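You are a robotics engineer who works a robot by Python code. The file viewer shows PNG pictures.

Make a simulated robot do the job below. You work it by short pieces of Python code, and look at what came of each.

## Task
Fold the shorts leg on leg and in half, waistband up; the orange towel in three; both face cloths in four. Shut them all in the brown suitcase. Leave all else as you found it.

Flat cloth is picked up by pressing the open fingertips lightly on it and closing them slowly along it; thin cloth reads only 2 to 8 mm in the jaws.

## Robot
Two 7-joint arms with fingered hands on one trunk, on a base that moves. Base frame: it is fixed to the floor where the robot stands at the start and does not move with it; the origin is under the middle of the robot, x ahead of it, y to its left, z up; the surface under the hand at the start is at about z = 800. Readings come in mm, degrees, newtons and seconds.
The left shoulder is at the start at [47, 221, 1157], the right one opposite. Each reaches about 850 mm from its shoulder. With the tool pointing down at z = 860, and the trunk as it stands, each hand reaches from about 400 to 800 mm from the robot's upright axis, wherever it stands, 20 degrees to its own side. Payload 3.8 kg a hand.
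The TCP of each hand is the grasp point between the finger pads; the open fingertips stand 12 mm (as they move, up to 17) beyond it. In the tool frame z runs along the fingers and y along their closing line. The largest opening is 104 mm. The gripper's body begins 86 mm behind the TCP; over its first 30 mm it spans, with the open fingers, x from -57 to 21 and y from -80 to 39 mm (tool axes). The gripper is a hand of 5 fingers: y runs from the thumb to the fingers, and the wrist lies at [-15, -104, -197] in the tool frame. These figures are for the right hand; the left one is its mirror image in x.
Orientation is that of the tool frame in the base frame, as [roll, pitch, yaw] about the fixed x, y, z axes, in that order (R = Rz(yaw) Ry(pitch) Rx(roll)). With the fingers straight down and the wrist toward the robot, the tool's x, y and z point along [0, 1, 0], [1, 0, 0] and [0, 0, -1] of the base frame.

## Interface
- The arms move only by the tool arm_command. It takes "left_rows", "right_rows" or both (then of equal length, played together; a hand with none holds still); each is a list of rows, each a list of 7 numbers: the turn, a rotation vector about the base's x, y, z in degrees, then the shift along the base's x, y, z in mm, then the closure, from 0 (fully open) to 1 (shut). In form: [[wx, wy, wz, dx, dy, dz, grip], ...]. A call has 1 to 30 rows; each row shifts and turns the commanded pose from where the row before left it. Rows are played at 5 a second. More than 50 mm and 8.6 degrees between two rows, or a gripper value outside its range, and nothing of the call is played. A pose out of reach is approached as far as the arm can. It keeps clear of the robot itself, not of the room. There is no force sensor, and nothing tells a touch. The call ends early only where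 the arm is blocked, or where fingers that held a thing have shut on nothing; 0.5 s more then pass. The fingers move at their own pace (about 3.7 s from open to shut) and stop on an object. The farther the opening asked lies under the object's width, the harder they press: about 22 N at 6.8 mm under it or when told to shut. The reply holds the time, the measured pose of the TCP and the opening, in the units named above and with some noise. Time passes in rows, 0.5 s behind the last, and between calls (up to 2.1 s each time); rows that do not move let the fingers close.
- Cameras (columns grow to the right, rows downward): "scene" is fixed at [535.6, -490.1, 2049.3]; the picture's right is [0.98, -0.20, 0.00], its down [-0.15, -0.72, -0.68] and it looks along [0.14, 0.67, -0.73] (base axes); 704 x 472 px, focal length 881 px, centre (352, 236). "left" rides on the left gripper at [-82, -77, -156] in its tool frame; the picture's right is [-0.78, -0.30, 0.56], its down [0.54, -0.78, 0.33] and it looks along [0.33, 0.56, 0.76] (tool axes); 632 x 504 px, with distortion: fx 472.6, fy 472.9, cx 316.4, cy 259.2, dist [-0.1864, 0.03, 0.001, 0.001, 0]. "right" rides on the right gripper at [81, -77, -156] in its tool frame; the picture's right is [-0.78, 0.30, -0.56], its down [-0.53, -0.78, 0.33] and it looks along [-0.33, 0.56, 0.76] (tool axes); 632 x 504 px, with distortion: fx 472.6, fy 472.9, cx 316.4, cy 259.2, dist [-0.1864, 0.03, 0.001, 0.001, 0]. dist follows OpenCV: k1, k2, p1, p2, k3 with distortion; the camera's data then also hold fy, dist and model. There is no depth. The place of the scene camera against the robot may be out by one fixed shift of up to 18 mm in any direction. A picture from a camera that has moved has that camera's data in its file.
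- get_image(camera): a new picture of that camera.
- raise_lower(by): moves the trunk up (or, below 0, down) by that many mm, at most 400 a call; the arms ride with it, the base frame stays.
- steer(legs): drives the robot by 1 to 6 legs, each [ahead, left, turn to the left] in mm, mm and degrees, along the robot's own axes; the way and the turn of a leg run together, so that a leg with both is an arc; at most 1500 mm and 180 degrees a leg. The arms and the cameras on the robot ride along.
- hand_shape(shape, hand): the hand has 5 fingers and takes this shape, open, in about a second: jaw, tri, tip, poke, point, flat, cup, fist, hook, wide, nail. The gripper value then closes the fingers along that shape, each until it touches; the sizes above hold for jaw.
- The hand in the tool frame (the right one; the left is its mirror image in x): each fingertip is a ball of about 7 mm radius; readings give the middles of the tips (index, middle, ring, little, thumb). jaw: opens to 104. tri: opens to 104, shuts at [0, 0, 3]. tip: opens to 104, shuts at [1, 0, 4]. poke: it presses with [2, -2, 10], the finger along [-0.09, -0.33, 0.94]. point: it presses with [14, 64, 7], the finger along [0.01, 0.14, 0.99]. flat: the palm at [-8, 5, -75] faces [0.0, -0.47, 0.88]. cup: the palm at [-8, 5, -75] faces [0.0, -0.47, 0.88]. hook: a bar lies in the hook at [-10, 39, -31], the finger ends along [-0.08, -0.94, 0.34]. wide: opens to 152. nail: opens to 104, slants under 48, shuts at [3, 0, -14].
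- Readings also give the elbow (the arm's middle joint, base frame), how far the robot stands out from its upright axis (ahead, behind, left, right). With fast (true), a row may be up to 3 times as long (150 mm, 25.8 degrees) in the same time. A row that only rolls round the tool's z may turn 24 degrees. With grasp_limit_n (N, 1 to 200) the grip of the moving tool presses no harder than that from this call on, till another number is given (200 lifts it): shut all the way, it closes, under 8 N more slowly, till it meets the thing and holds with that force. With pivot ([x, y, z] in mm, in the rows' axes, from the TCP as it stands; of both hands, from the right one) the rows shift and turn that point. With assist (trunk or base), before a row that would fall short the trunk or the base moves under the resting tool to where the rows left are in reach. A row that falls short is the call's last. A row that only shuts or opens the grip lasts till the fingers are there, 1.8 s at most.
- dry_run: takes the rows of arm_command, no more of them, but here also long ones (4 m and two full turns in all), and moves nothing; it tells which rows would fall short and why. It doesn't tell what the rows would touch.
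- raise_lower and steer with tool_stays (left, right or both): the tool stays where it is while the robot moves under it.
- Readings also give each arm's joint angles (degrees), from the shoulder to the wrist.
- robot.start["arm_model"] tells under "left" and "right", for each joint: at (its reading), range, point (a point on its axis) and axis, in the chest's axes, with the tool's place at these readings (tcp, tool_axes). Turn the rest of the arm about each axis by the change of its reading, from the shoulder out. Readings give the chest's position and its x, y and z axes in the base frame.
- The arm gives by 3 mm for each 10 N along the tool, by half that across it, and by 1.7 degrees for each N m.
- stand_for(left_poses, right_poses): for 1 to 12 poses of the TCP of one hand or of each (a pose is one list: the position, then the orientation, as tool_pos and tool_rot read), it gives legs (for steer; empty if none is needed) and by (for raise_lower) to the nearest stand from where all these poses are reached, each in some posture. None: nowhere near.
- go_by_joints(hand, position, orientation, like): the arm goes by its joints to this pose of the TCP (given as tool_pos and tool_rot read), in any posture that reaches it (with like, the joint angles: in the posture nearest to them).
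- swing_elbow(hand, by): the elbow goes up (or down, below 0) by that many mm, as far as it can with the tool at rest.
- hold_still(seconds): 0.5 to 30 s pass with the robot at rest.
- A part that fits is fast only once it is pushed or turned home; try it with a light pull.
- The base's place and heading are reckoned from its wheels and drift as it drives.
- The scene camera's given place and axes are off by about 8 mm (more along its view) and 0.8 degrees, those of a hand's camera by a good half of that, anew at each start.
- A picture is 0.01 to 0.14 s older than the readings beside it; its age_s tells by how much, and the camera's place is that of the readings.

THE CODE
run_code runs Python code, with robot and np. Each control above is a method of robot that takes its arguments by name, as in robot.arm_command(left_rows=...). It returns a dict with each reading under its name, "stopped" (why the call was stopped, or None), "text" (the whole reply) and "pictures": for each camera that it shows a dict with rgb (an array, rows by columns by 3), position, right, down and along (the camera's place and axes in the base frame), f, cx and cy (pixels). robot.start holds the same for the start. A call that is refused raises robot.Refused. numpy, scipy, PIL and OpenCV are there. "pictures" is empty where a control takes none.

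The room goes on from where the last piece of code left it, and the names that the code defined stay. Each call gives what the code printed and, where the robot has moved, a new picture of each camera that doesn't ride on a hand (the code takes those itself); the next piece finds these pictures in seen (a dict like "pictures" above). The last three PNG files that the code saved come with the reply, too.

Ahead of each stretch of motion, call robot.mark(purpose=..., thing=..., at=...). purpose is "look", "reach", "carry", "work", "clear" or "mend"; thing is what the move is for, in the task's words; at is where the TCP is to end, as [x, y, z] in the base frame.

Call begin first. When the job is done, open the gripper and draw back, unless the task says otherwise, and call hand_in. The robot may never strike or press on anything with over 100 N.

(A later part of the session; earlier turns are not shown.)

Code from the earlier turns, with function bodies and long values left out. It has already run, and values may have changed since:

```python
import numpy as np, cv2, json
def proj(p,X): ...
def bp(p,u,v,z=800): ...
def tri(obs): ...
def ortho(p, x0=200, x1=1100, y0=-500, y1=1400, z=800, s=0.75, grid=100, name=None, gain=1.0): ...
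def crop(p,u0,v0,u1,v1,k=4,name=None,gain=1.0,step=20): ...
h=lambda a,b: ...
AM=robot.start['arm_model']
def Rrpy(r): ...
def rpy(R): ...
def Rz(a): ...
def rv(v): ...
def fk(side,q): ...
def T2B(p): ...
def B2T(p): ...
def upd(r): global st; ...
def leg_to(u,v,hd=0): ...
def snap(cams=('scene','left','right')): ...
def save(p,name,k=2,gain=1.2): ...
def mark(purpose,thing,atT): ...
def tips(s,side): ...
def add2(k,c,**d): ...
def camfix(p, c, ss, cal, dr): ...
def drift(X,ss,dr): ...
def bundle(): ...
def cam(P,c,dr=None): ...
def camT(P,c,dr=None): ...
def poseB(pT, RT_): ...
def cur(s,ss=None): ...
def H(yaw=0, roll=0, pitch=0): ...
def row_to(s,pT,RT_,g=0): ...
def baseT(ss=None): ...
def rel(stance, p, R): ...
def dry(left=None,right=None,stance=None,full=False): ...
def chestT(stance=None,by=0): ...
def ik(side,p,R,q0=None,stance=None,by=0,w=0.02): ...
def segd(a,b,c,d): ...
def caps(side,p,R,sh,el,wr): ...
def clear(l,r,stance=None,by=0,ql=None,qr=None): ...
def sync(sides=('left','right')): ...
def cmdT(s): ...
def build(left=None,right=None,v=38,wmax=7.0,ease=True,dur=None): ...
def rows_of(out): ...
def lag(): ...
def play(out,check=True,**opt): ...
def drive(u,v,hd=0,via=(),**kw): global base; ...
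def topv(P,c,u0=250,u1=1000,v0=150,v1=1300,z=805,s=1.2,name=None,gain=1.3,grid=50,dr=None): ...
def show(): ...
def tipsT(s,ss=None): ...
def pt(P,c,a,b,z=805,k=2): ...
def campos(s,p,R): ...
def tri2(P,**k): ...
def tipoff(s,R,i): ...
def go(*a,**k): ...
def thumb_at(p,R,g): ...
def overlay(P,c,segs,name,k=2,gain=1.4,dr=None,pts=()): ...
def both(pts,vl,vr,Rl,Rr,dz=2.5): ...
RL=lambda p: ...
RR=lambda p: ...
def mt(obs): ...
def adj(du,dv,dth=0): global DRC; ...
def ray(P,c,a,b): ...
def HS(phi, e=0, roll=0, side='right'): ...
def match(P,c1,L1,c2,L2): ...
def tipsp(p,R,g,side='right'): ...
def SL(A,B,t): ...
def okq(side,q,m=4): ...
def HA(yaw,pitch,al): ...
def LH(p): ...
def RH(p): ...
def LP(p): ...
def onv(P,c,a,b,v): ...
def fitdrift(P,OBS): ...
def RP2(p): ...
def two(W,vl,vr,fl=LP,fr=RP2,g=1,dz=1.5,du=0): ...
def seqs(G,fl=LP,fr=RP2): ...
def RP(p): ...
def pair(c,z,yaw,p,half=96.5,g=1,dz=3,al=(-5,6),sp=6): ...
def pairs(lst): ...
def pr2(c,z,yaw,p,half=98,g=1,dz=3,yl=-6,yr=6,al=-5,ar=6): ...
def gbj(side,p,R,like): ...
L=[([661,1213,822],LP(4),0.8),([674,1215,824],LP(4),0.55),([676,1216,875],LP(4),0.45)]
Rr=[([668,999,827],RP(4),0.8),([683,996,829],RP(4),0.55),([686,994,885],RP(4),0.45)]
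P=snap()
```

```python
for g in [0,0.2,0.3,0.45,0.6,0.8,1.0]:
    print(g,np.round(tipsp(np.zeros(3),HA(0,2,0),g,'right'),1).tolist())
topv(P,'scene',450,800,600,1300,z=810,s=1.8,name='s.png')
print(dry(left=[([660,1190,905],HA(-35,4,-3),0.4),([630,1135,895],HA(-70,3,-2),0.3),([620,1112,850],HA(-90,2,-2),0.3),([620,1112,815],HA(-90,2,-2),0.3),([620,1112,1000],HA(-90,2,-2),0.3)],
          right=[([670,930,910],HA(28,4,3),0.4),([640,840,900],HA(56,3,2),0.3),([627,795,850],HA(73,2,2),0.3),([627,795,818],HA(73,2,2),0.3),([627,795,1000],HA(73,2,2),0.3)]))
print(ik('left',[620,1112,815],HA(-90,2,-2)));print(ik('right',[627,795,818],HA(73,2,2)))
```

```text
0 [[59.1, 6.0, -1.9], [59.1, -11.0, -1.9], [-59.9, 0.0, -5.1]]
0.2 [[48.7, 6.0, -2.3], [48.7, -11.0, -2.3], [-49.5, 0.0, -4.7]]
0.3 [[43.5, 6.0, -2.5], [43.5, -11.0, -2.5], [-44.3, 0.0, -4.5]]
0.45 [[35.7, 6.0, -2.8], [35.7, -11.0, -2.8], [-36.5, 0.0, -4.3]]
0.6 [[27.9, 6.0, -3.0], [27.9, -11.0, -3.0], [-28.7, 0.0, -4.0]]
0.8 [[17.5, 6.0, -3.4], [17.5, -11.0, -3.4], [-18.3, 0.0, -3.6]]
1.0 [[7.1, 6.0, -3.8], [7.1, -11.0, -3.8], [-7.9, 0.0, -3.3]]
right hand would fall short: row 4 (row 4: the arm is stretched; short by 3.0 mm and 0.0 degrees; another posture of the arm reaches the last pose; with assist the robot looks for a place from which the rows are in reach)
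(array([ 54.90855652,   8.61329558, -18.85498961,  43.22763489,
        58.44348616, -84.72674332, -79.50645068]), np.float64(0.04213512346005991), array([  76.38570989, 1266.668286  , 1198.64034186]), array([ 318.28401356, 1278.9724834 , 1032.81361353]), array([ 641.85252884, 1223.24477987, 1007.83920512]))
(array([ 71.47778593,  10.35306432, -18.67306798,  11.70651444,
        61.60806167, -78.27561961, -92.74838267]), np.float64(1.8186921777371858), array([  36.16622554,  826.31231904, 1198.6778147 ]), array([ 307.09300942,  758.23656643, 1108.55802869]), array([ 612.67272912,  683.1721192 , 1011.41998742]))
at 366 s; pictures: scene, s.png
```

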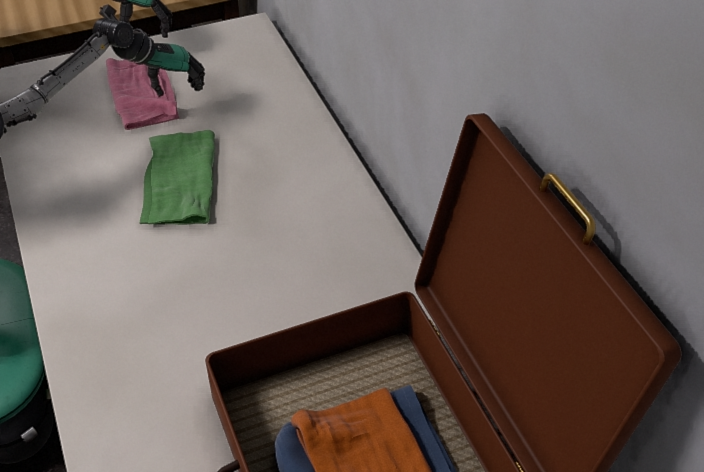

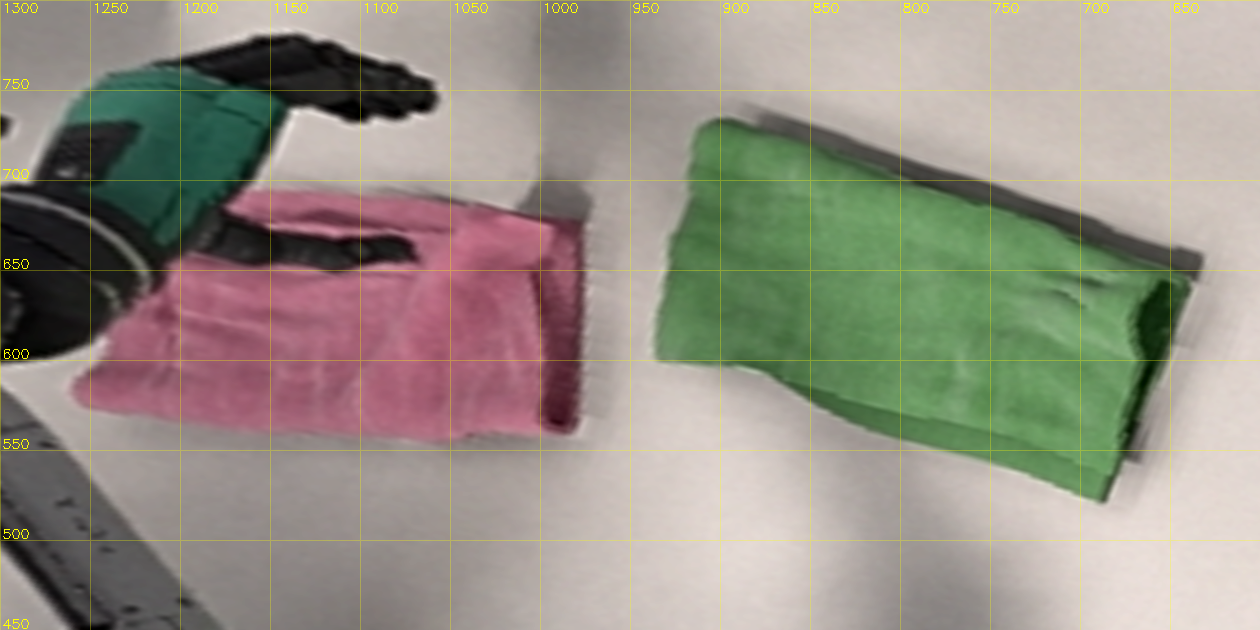

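```python
for S in [(26,950,0),(24,960,-3),(24,930,0)]:
    clear(([620,1112,815],HA(-90,2,-2)),([627,795,818],HA(73,2,2)),stance=S)
    clear(([620,1112,980],HA(-90,2,-2)),([627,795,980],HA(73,2,2)),stance=S)
print(np.round(AM['left']['range']).tolist())
```

```text
(26, 950, 0) gap 236 (5, 5) L err 0.1 [ 59.  11. -15.  35.  58. -90. -91.] el [ 316. 1213. 1051.] | R err 0.0 [ 52.  18. -28.  52.  68. -77. -67.] el [ 289.  645. 1025.]
(26, 950, 0) gap 237 (5, 5) L err 0.0 [  65.   16.  -17.   54.   65. -105.  -72.] el [ 326. 1235. 1081.] | R err 0.0 [ 61.  22. -27.  66.  71. -91. -51.] el [ 309.  624. 1068.]
(24, 960, -3) gap 236 (5, 5) L err 0.0 [ 55.  15. -16.  42.  60. -90. -87.] el [ 314. 1226. 1036.] | R err 0.0 [ 56.  13. -28.  44.  67. -77. -71.] el [ 288.  664. 1038.]
(24, 960, -3) gap 237 (5, 5) L err 0.0 [  62.   19.  -16.   59.   66. -105.  -69.] el [ 330. 1246. 1071.] | R err 0.0 [ 65.  18. -28.  60.  70. -91. -54.] el [ 303.  640. 1078.]
(24, 930, 0) gap 236 (5, 5) L err 0.1 [ 61.  12. -14.  31.  57. -90. -94.] el [ 318. 1197. 1060.] | R err 0.0 [ 53.  16. -29.  52.  68. -76. -65.] el [ 290.  634. 1025.]
(24, 930, 0) gap 237 (5, 5) L err 0.0 [  66.   17.  -16.   52.   65. -106.  -74.] el [ 324. 1222. 1086.] | R err 0.0 [ 62.  20. -28.  66.  70. -90. -50.] el [ 311.  613. 1069.]
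[[-66.0, 170.0], [-23.0, 147.0], [-147.0, 147.0], [2.0, 144.0], [-164.0, 164.0], [-115.0, 115.0], [-172.0, 172.0]]
at 366 s; pictures: none, as the robot has not moved
```

```python
mark('reach','both face cloths',[620,1112,860])
drive(24,962,-4);show()
L=[([655,1118,893],HA(-42,3,-3),0.35),([620,1112,862],HA(-88,2,-3),0.3)]
Rr=[([660,850,900],HA(38,3,4),0.35),([627,797,866],HA(73,2,3),0.3)]
print(dry(left=L,right=Rr))
go(left=L,right=Rr,wmax=7.8)
P=snap();topv(P,'left',480,760,940,1300,z=812,s=3.2,name='l.png',gain=1.4);topv(P,'right',480,760,620,980,z=812,s=3.2,name='r.png',gain=1.4);overlay(P,'scene',[],'s.png',pts=tipsT('left').tolist()+tipsT('right').tolist());show()
```

```text
legs [[14.3, -93.3, 1.1]] base [ 27.8 953.8  -3.8] t 367.7
left T [ 677.9 1135.2  876.7] rpyT [175.7   5.3  84.6] w 55.9 elbowT [ 257. 1276.  989.] q [38, 25, -21, 84, 27, -66, 18]
right T [692.3 913.2 887. ] rpyT [176.2  -5.8  97.7] w 56.6 elbowT [ 294.  703. 1042.] q [59, 6, -47, 62, 27, -60, 29]
base [ 27.8 953.8  -3.8] chest z 1202.2 travel [-274.0, 183.0] t 367.7
every row is in reach
ok lag {'left': [-0.2, -0.7, 0.6], 'right': [-0.1, -0.1, 0.1]} w 71.4 72.6 t 370.5
left T [ 619.8 1111.3  862.6] rpyT [177.8   2.9   1.8] w 71.4 elbowT [ 313. 1261. 1046.] q [56, 24, -28, 52, 75, -89, -76]
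right T [626.9 796.9 866.1] rpyT [177.8  -3.  163.1] w 72.6 elbowT [ 291.  644. 1062.] q [62, 18, -39, 48, 78, -78, -65]
base [ 27.8 953.9  -3.8] chest z 1202.2 travel [-274.0, 183.0] t 370.5
at 371 s; pictures: scene, l.png, r.png, s.png
```

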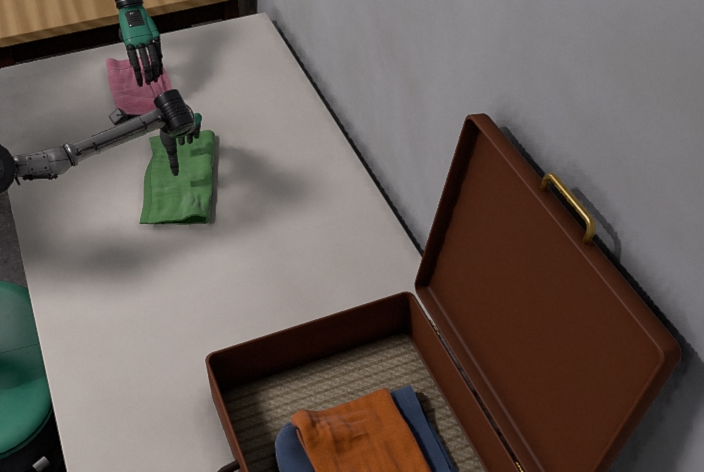

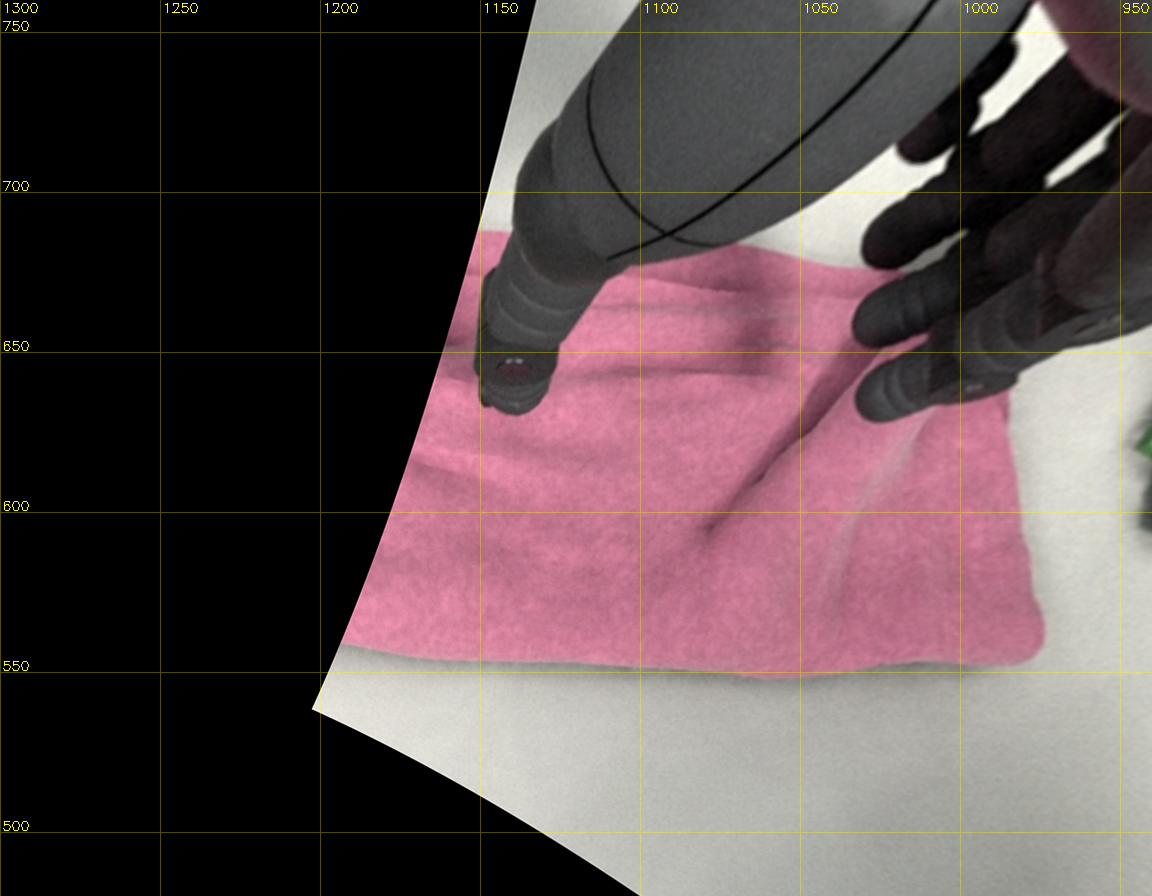

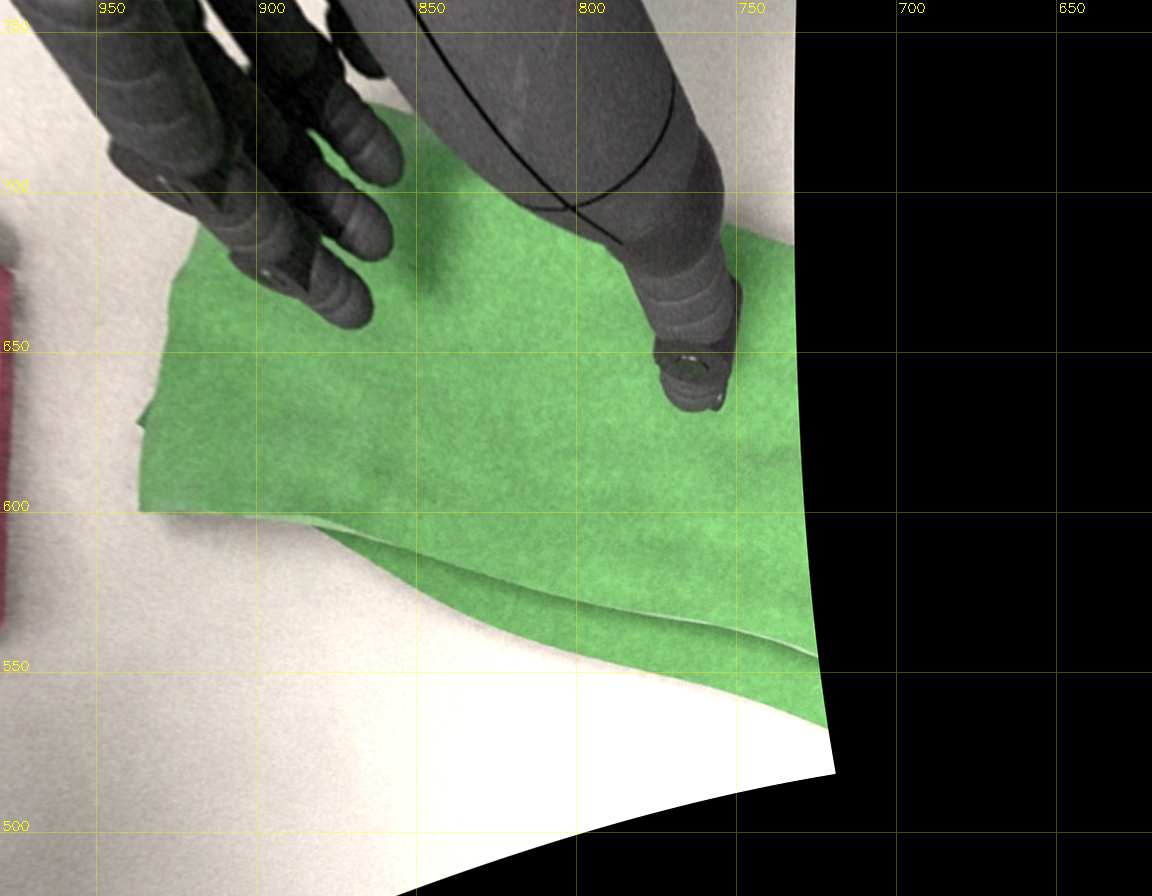

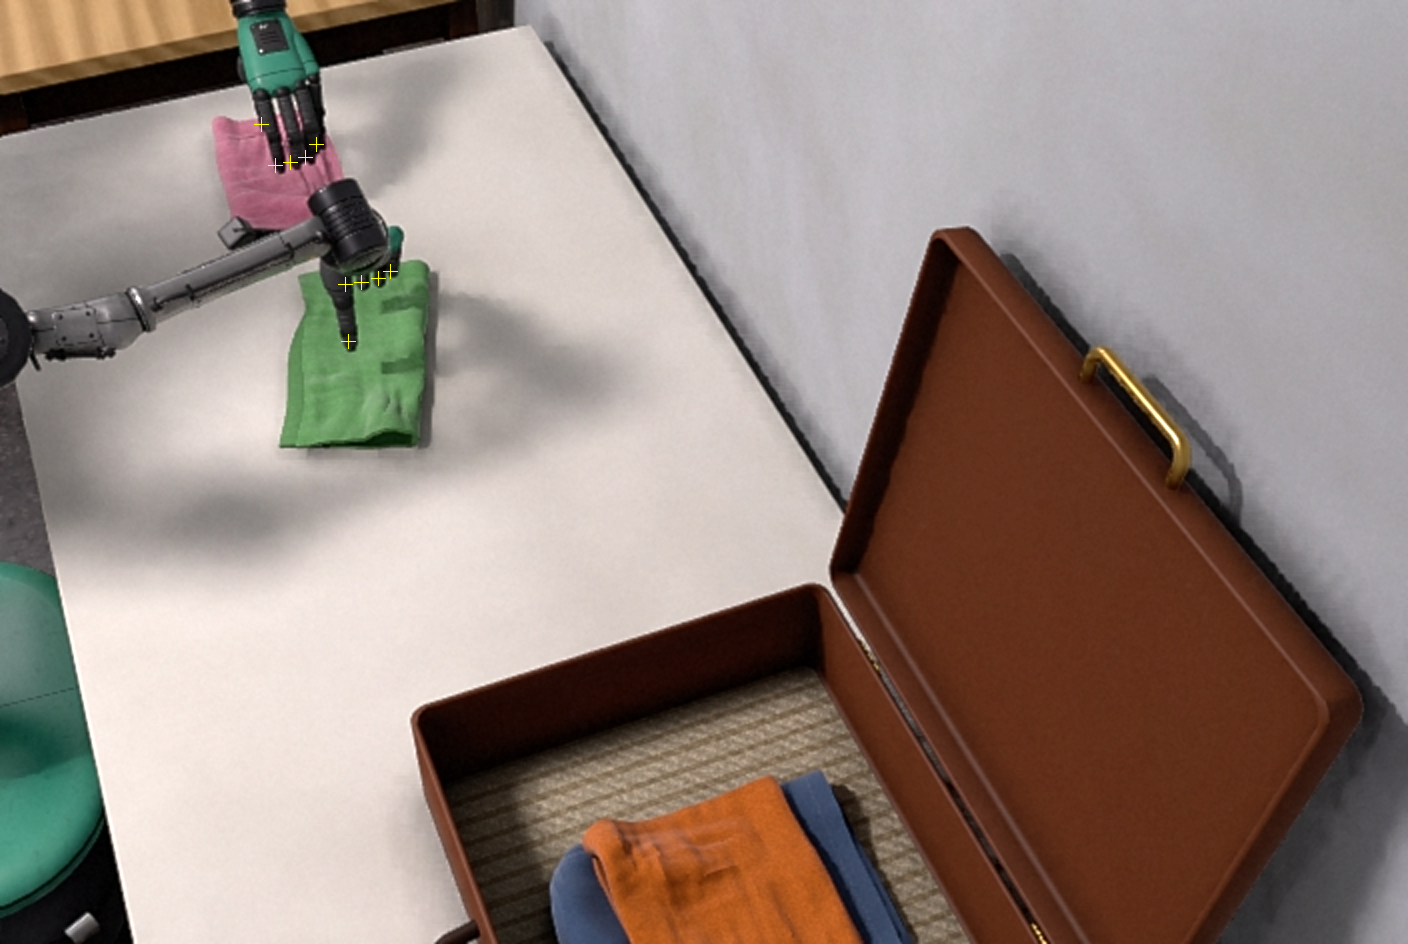

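```python
RL=HA(-91,1.5,-3);RR=HA(73,1.5,3)
go(left=[([613,1112,835],RL,0.3),([613,1112,819],RL,0.3)],right=[([627,798,839],RR,0.3),([627,798,823],RR,0.3)],v=[20,9])
print(tipsT('left').round(1));print(tipsT('right').round(1))
go(left=[([613,1112,815],RL,0.3)],right=[([627,798,819],RR,0.3)],v=4,ease=False)
show()
```

```text
ok lag {'left': [-0.6, -0.8, 0.9], 'right': [0.4, -0.7, 0.6]} w 71.8 72.6 t 371.9
[[ 605.2 1067.9  816.9]
 [ 622.2 1068.1  816.7]
 [ 639.5 1067.5  818.8]
 [ 654.2 1068.4  830.8]
 [ 613.6 1155.7  815.9]]
[[633.8 840.2 820.9]
 [650.5 835.7 820.1]
 [667.5 830.9 823.4]
 [680.6 828.  835.6]
 [614.8 754.8 819.1]]
ok lag {'left': [-0.6, -1.1, 3.2], 'right': [-0.0, -0.3, 3.2]} w 72.2 73.0 t 372.5
left T [ 612.4 1110.9  818.2] rpyT [178.4   2.9  -1.3] w 72.2 elbowT [ 314. 1250. 1041.] q [55, 21, -29, 46, 74, -87, -83]
right T [627.  797.7 822.2] rpyT [178.3  -2.8 163. ] w 73.0 elbowT [ 293.  660. 1057.] q [61, 14, -39, 40, 77, -74, -71]
base [ 27.8 953.9  -3.8] chest z 1202.4 travel [-274.0, 183.0] t 372.5
at 373 s; pictures: scene
```

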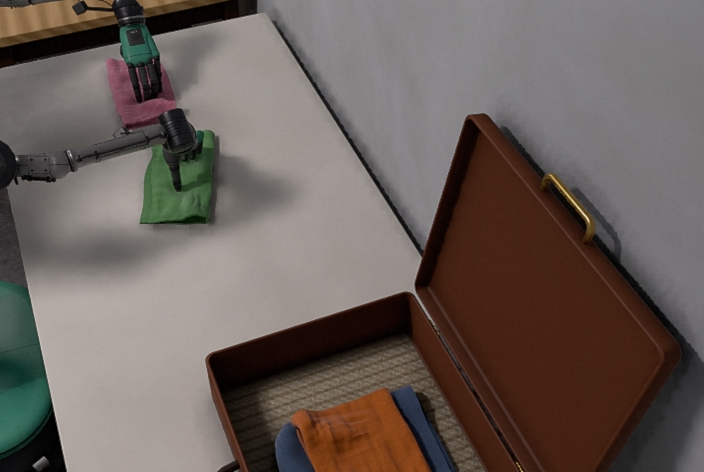

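```python
go(left=[([613,1112,813.5],RL,0.3)],right=[([627,798,817.5],RR,0.3)],v=4,ease=False)
show();print(tipsT('left').round(1));print(tipsT('right').round(1))
P=snap(['left','right']);save(P['left'],'l.png',gain=1.4);save(P['right'],'r.png',gain=1.4)
```

```text
ok lag {'left': [-0.2, -1.4, 4.3], 'right': [0.3, -0.2, 4.5]} w 72.6 71.4 t 373.3
left T [ 612.8 1110.6  817.8] rpyT [178.4   2.9  -1.2] w 72.6 elbowT [ 315. 1250. 1041.] q [55, 21, -29, 46, 74, -87, -83]
right T [627.3 797.8 822. ] rpyT [178.3  -2.8 163.1] w 71.4 elbowT [ 294.  661. 1057.] q [61, 14, -39, 40, 77, -74, -71]
base [ 27.8 953.9  -3.8] chest z 1202.3 travel [-274.0, 183.0] t 373.3
[[ 605.7 1067.2  814.8]
 [ 622.  1067.3  814. ]
 [ 640.  1066.9  816.9]
 [ 654.7 1067.9  828.9]
 [ 613.9 1155.   813.7]]
[[633.6 840.4 821.1]
 [650.4 836.1 818.5]
 [667.4 831.4 821.9]
 [680.4 828.5 834.1]
 [614.7 755.2 817.5]]
at 373 s; pictures: scene, l.png, r.png
```

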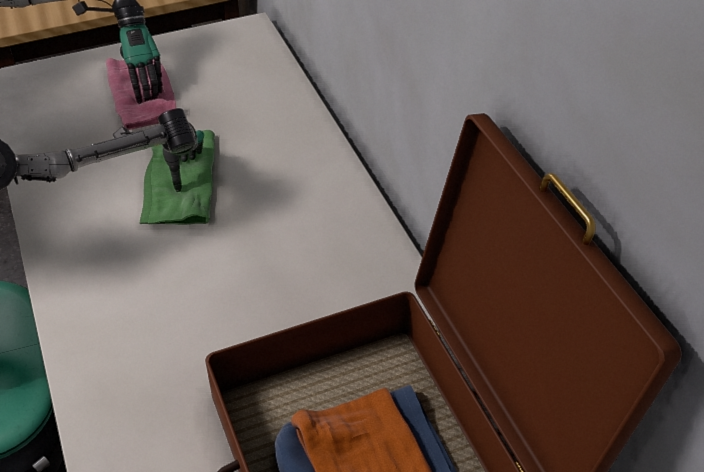

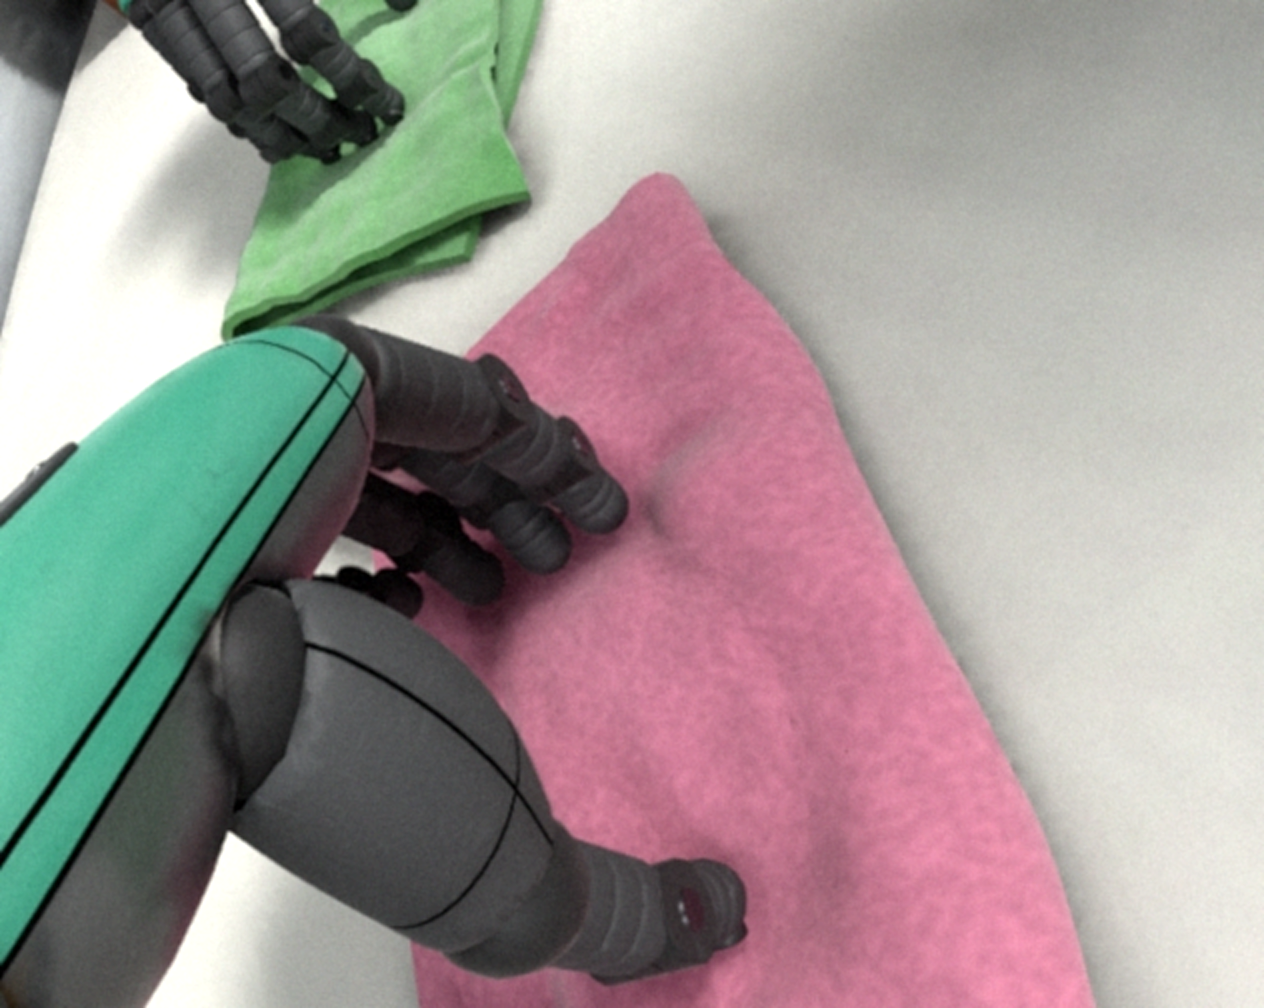

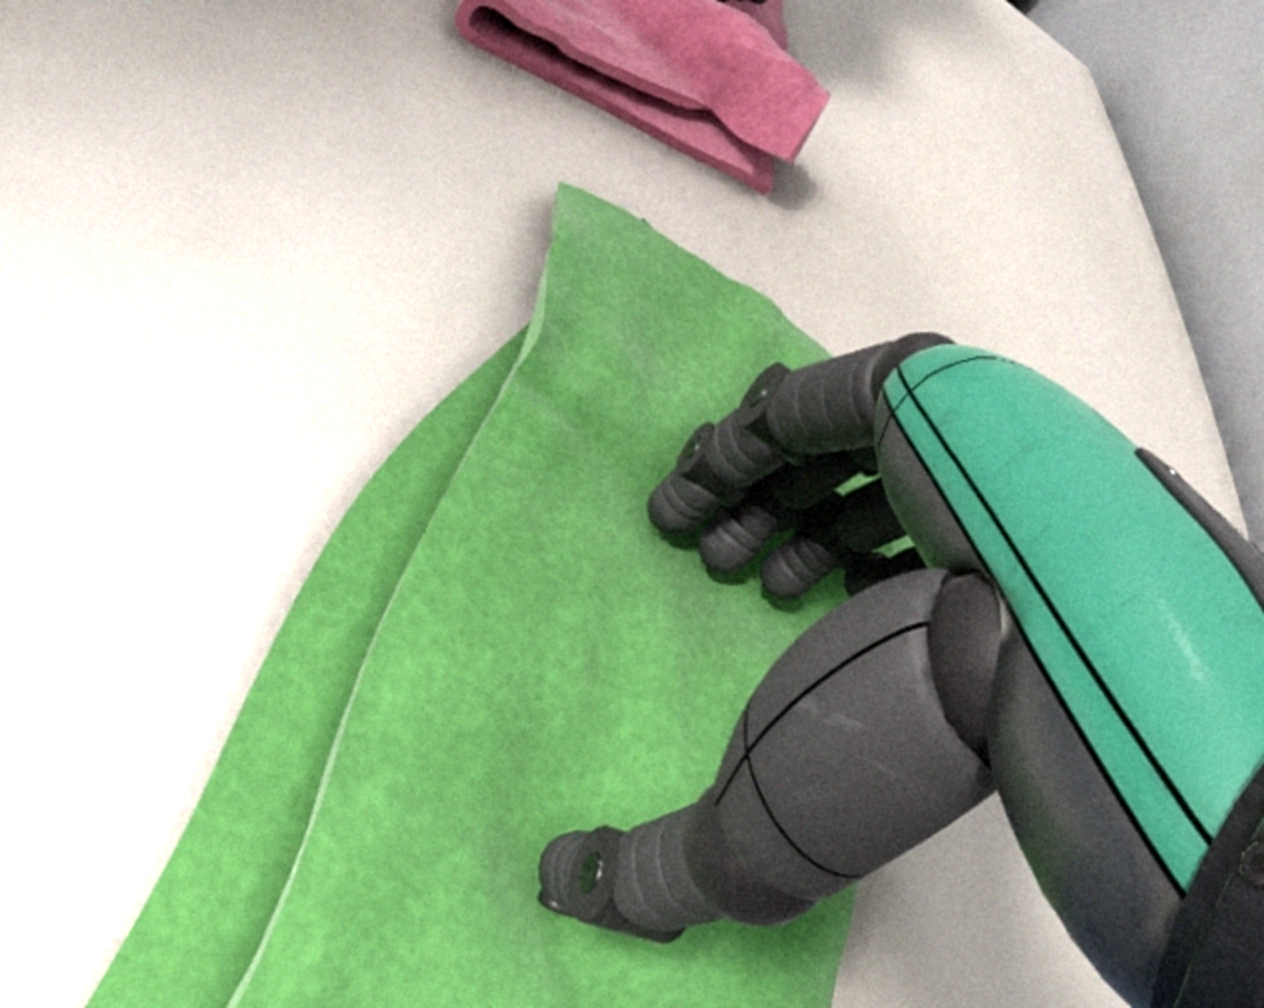

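```python
L=[([613,1112,813.5],HA(-91,1.1,-3),0.31),([613,1112,813.5],HA(-91,1.5,-3),0.65),([613,1112,814],HA(-91,3,-3),1.0),([613,1112,814],HA(-91,3,-3),1.0)]
Rr=[([627,798,817.5],HA(73,0.4,4),0.31),([627,798,817.5],HA(73,0.9,4),0.65),([627,798,818],HA(73,3,4),1.0),([627,798,818],HA(73,3,4),1.0)]
go(left=L,right=Rr,dur=[1,7,7,3],ease=False)
show();P=snap();save(P['left'],'l.png',gain=1.4);save(P['right'],'r.png',gain=1.4);crop(P['scene'],90,30,250,240,k=5,name='s.png',gain=1.4)
```

```text
ok lag {'left': [-0.1, -1.2, 4.0], 'right': [0.2, 0.7, 3.8]} w 16.0 16.0 t 377.4
left T [ 612.9 1110.8  818. ] rpyT [177.1   2.8  -1.1] w 16.0 elbowT [ 314. 1250. 1040.] q [55, 21, -28, 45, 75, -87, -84]
right T [627.2 798.7 821.8] rpyT [176.8  -3.7 163.4] w 16.0 elbowT [ 296.  663. 1059.] q [62, 14, -38, 37, 78, -75, -73]
base [ 27.8 953.9  -3.8] chest z 1202.3 travel [-274.0, 183.0] t 377.4
at 377 s; pictures: scene, l.png, r.png, s.png
```

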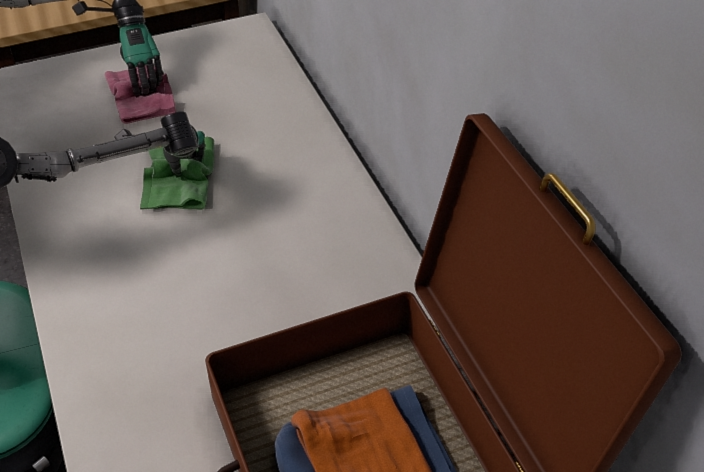

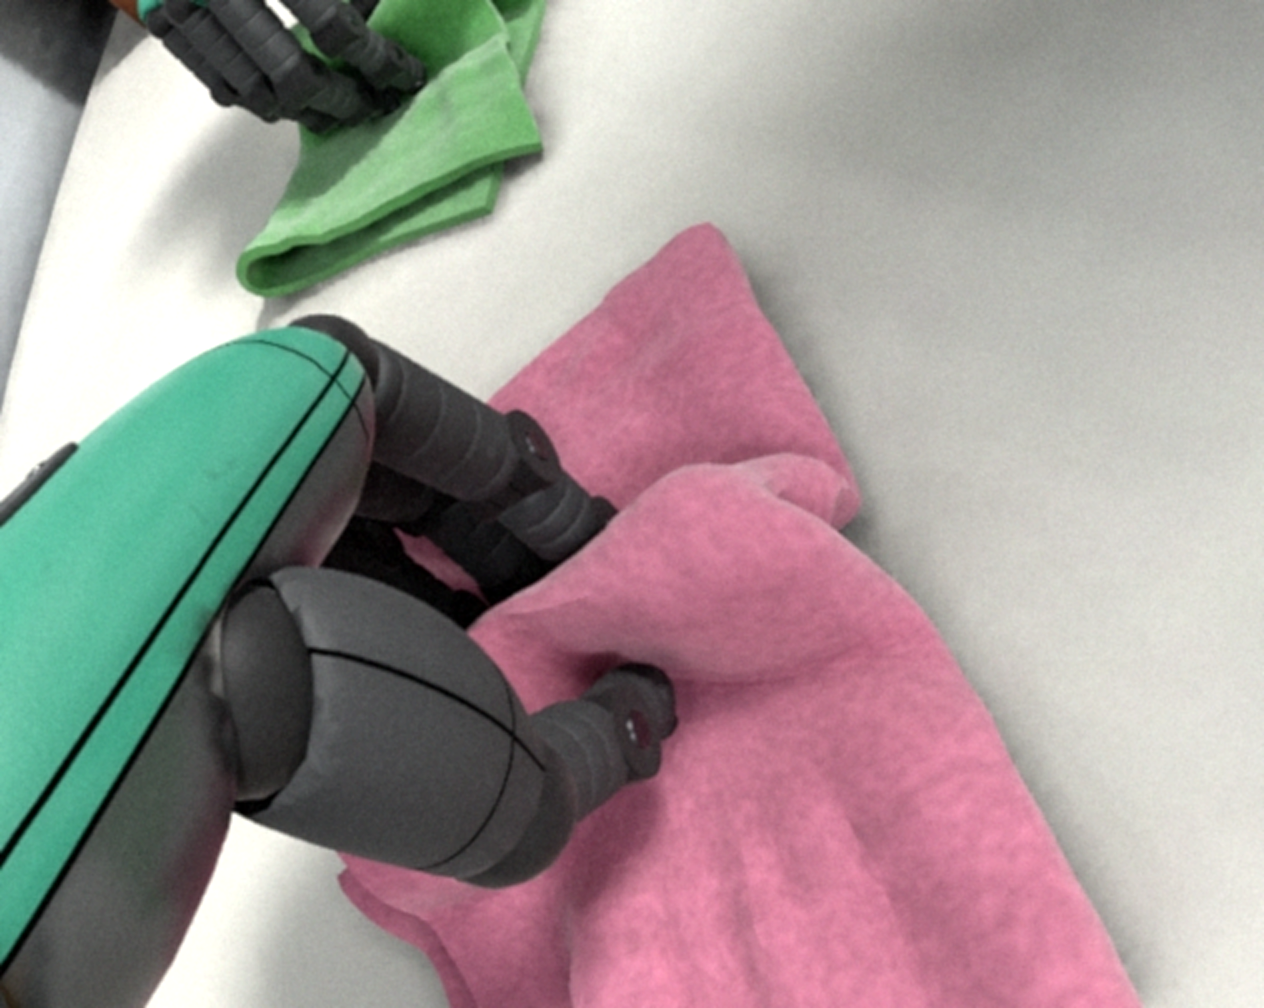

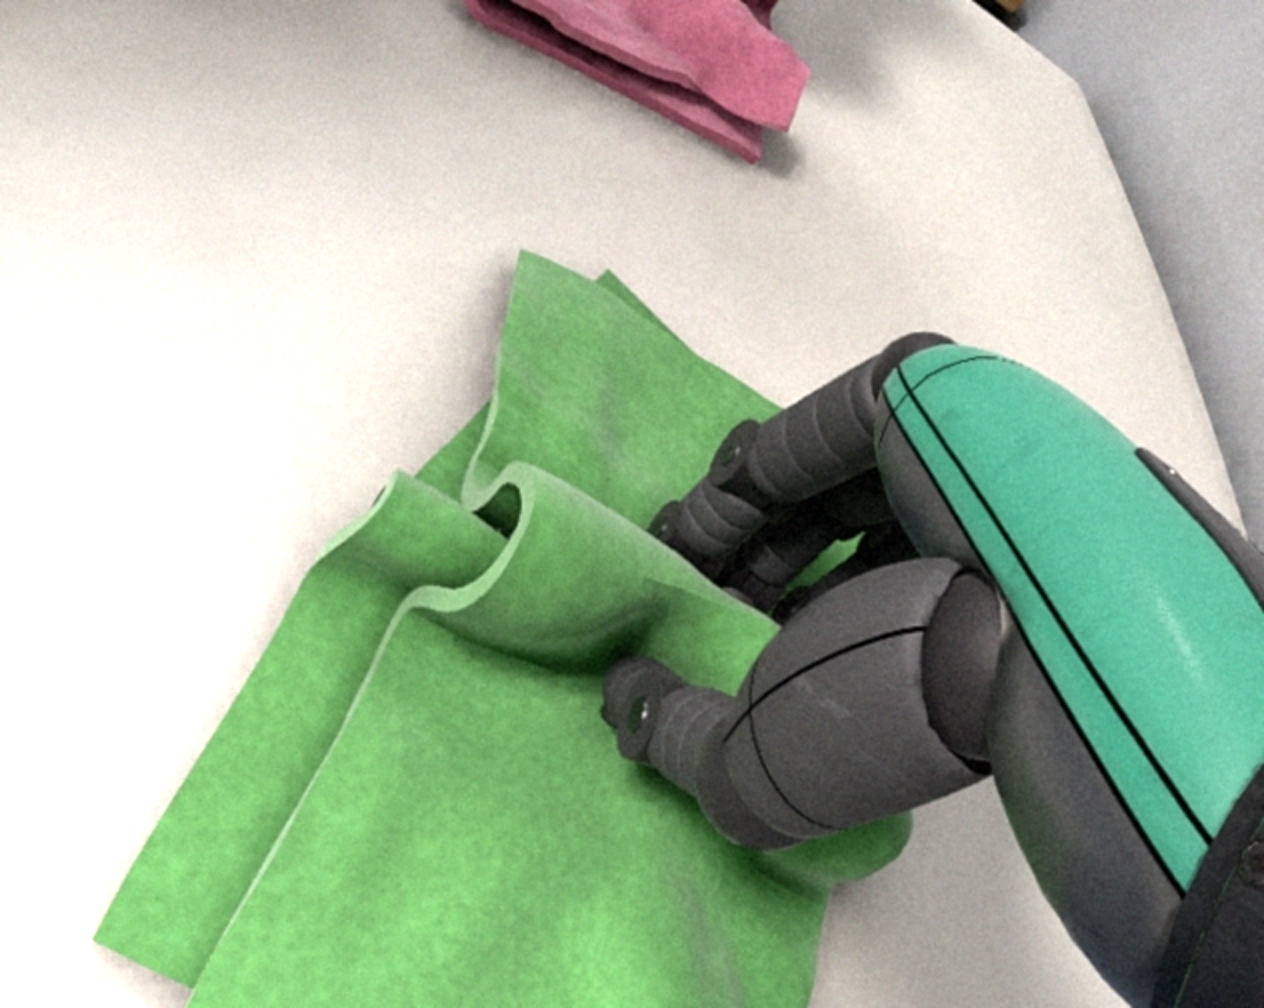

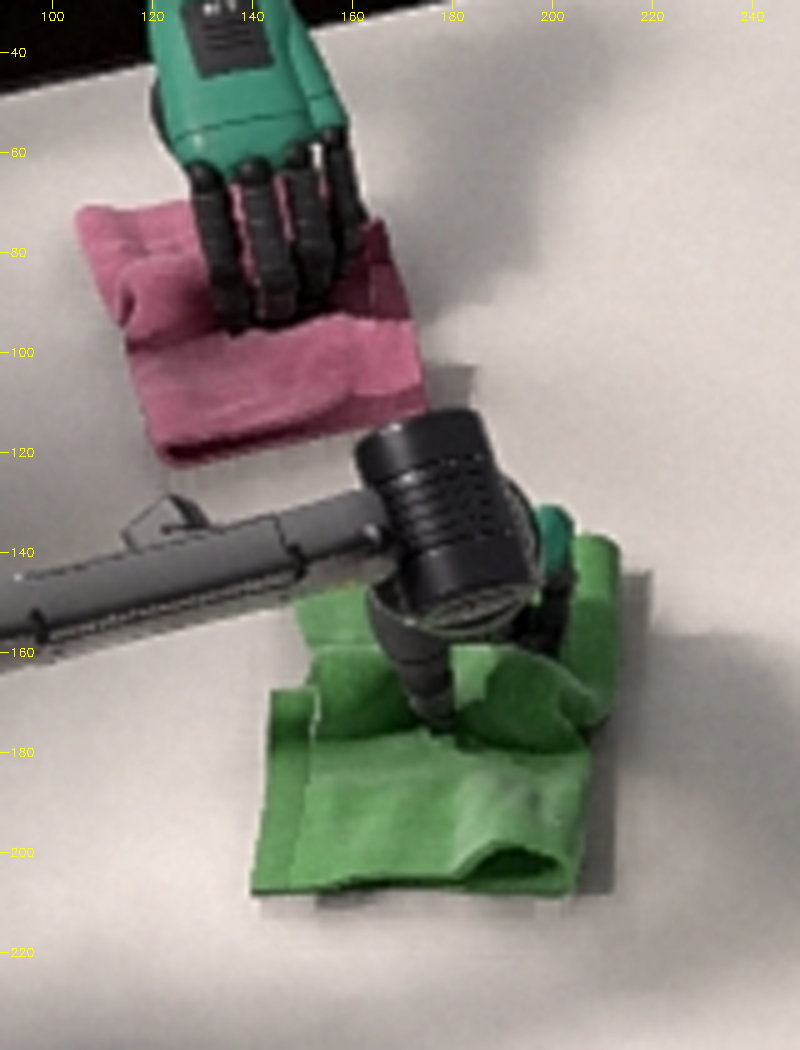

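```python
mark('carry','both face cloths',[650,1085,1055])
L=[([613,1112,880],HA(-91,3,-2),1),([615,1110,955],HA(-85,4,-1),1),([635,1098,1020],HA(-45,6,-1),1),([650,1085,1055],HA(-8,8,-1),1)]
Rr=[([627,798,884],HA(73,3,3),1),([628,799,958],HA(68,4,1),1),([634,806,1022],HA(35,6,1),1),([640,812,1057],HA(0,8,1),1)]
print(dry(left=L,right=Rr))
go(left=L,right=Rr,v=[20,28,38,38],wmax=7)
show();P=snap();save(P['left'],'l.png',gain=1.4);save(P['right'],'r.png',gain=1.4);crop(P['scene'],80,0,250,180,k=6,name='s.png',gain=1.4)
```

```text
every row is in reach
ok lag {'left': [0.5, -0.7, 0.4], 'right': [0.1, -0.4, 0.1]} w 10.6 9.5 t 381.6
left T [ 650.5 1084.3 1055.4] rpyT [171.9   1.1  81.8] w 10.6 elbowT [ 306. 1279. 1045.] q [54, 27, -27, 99, 29, -88, 26]
right T [ 640.1  811.6 1057.1] rpyT [172.1  -1.   89.9] w 9.5 elbowT [ 286.  611. 1079.] q [65, 25, -42, 94, 31, -86, 37]
base [ 27.8 953.9  -3.8] chest z 1202.6 travel [-274.0, 183.0] t 381.6
at 382 s; pictures: scene, l.png, r.png, s.png
```

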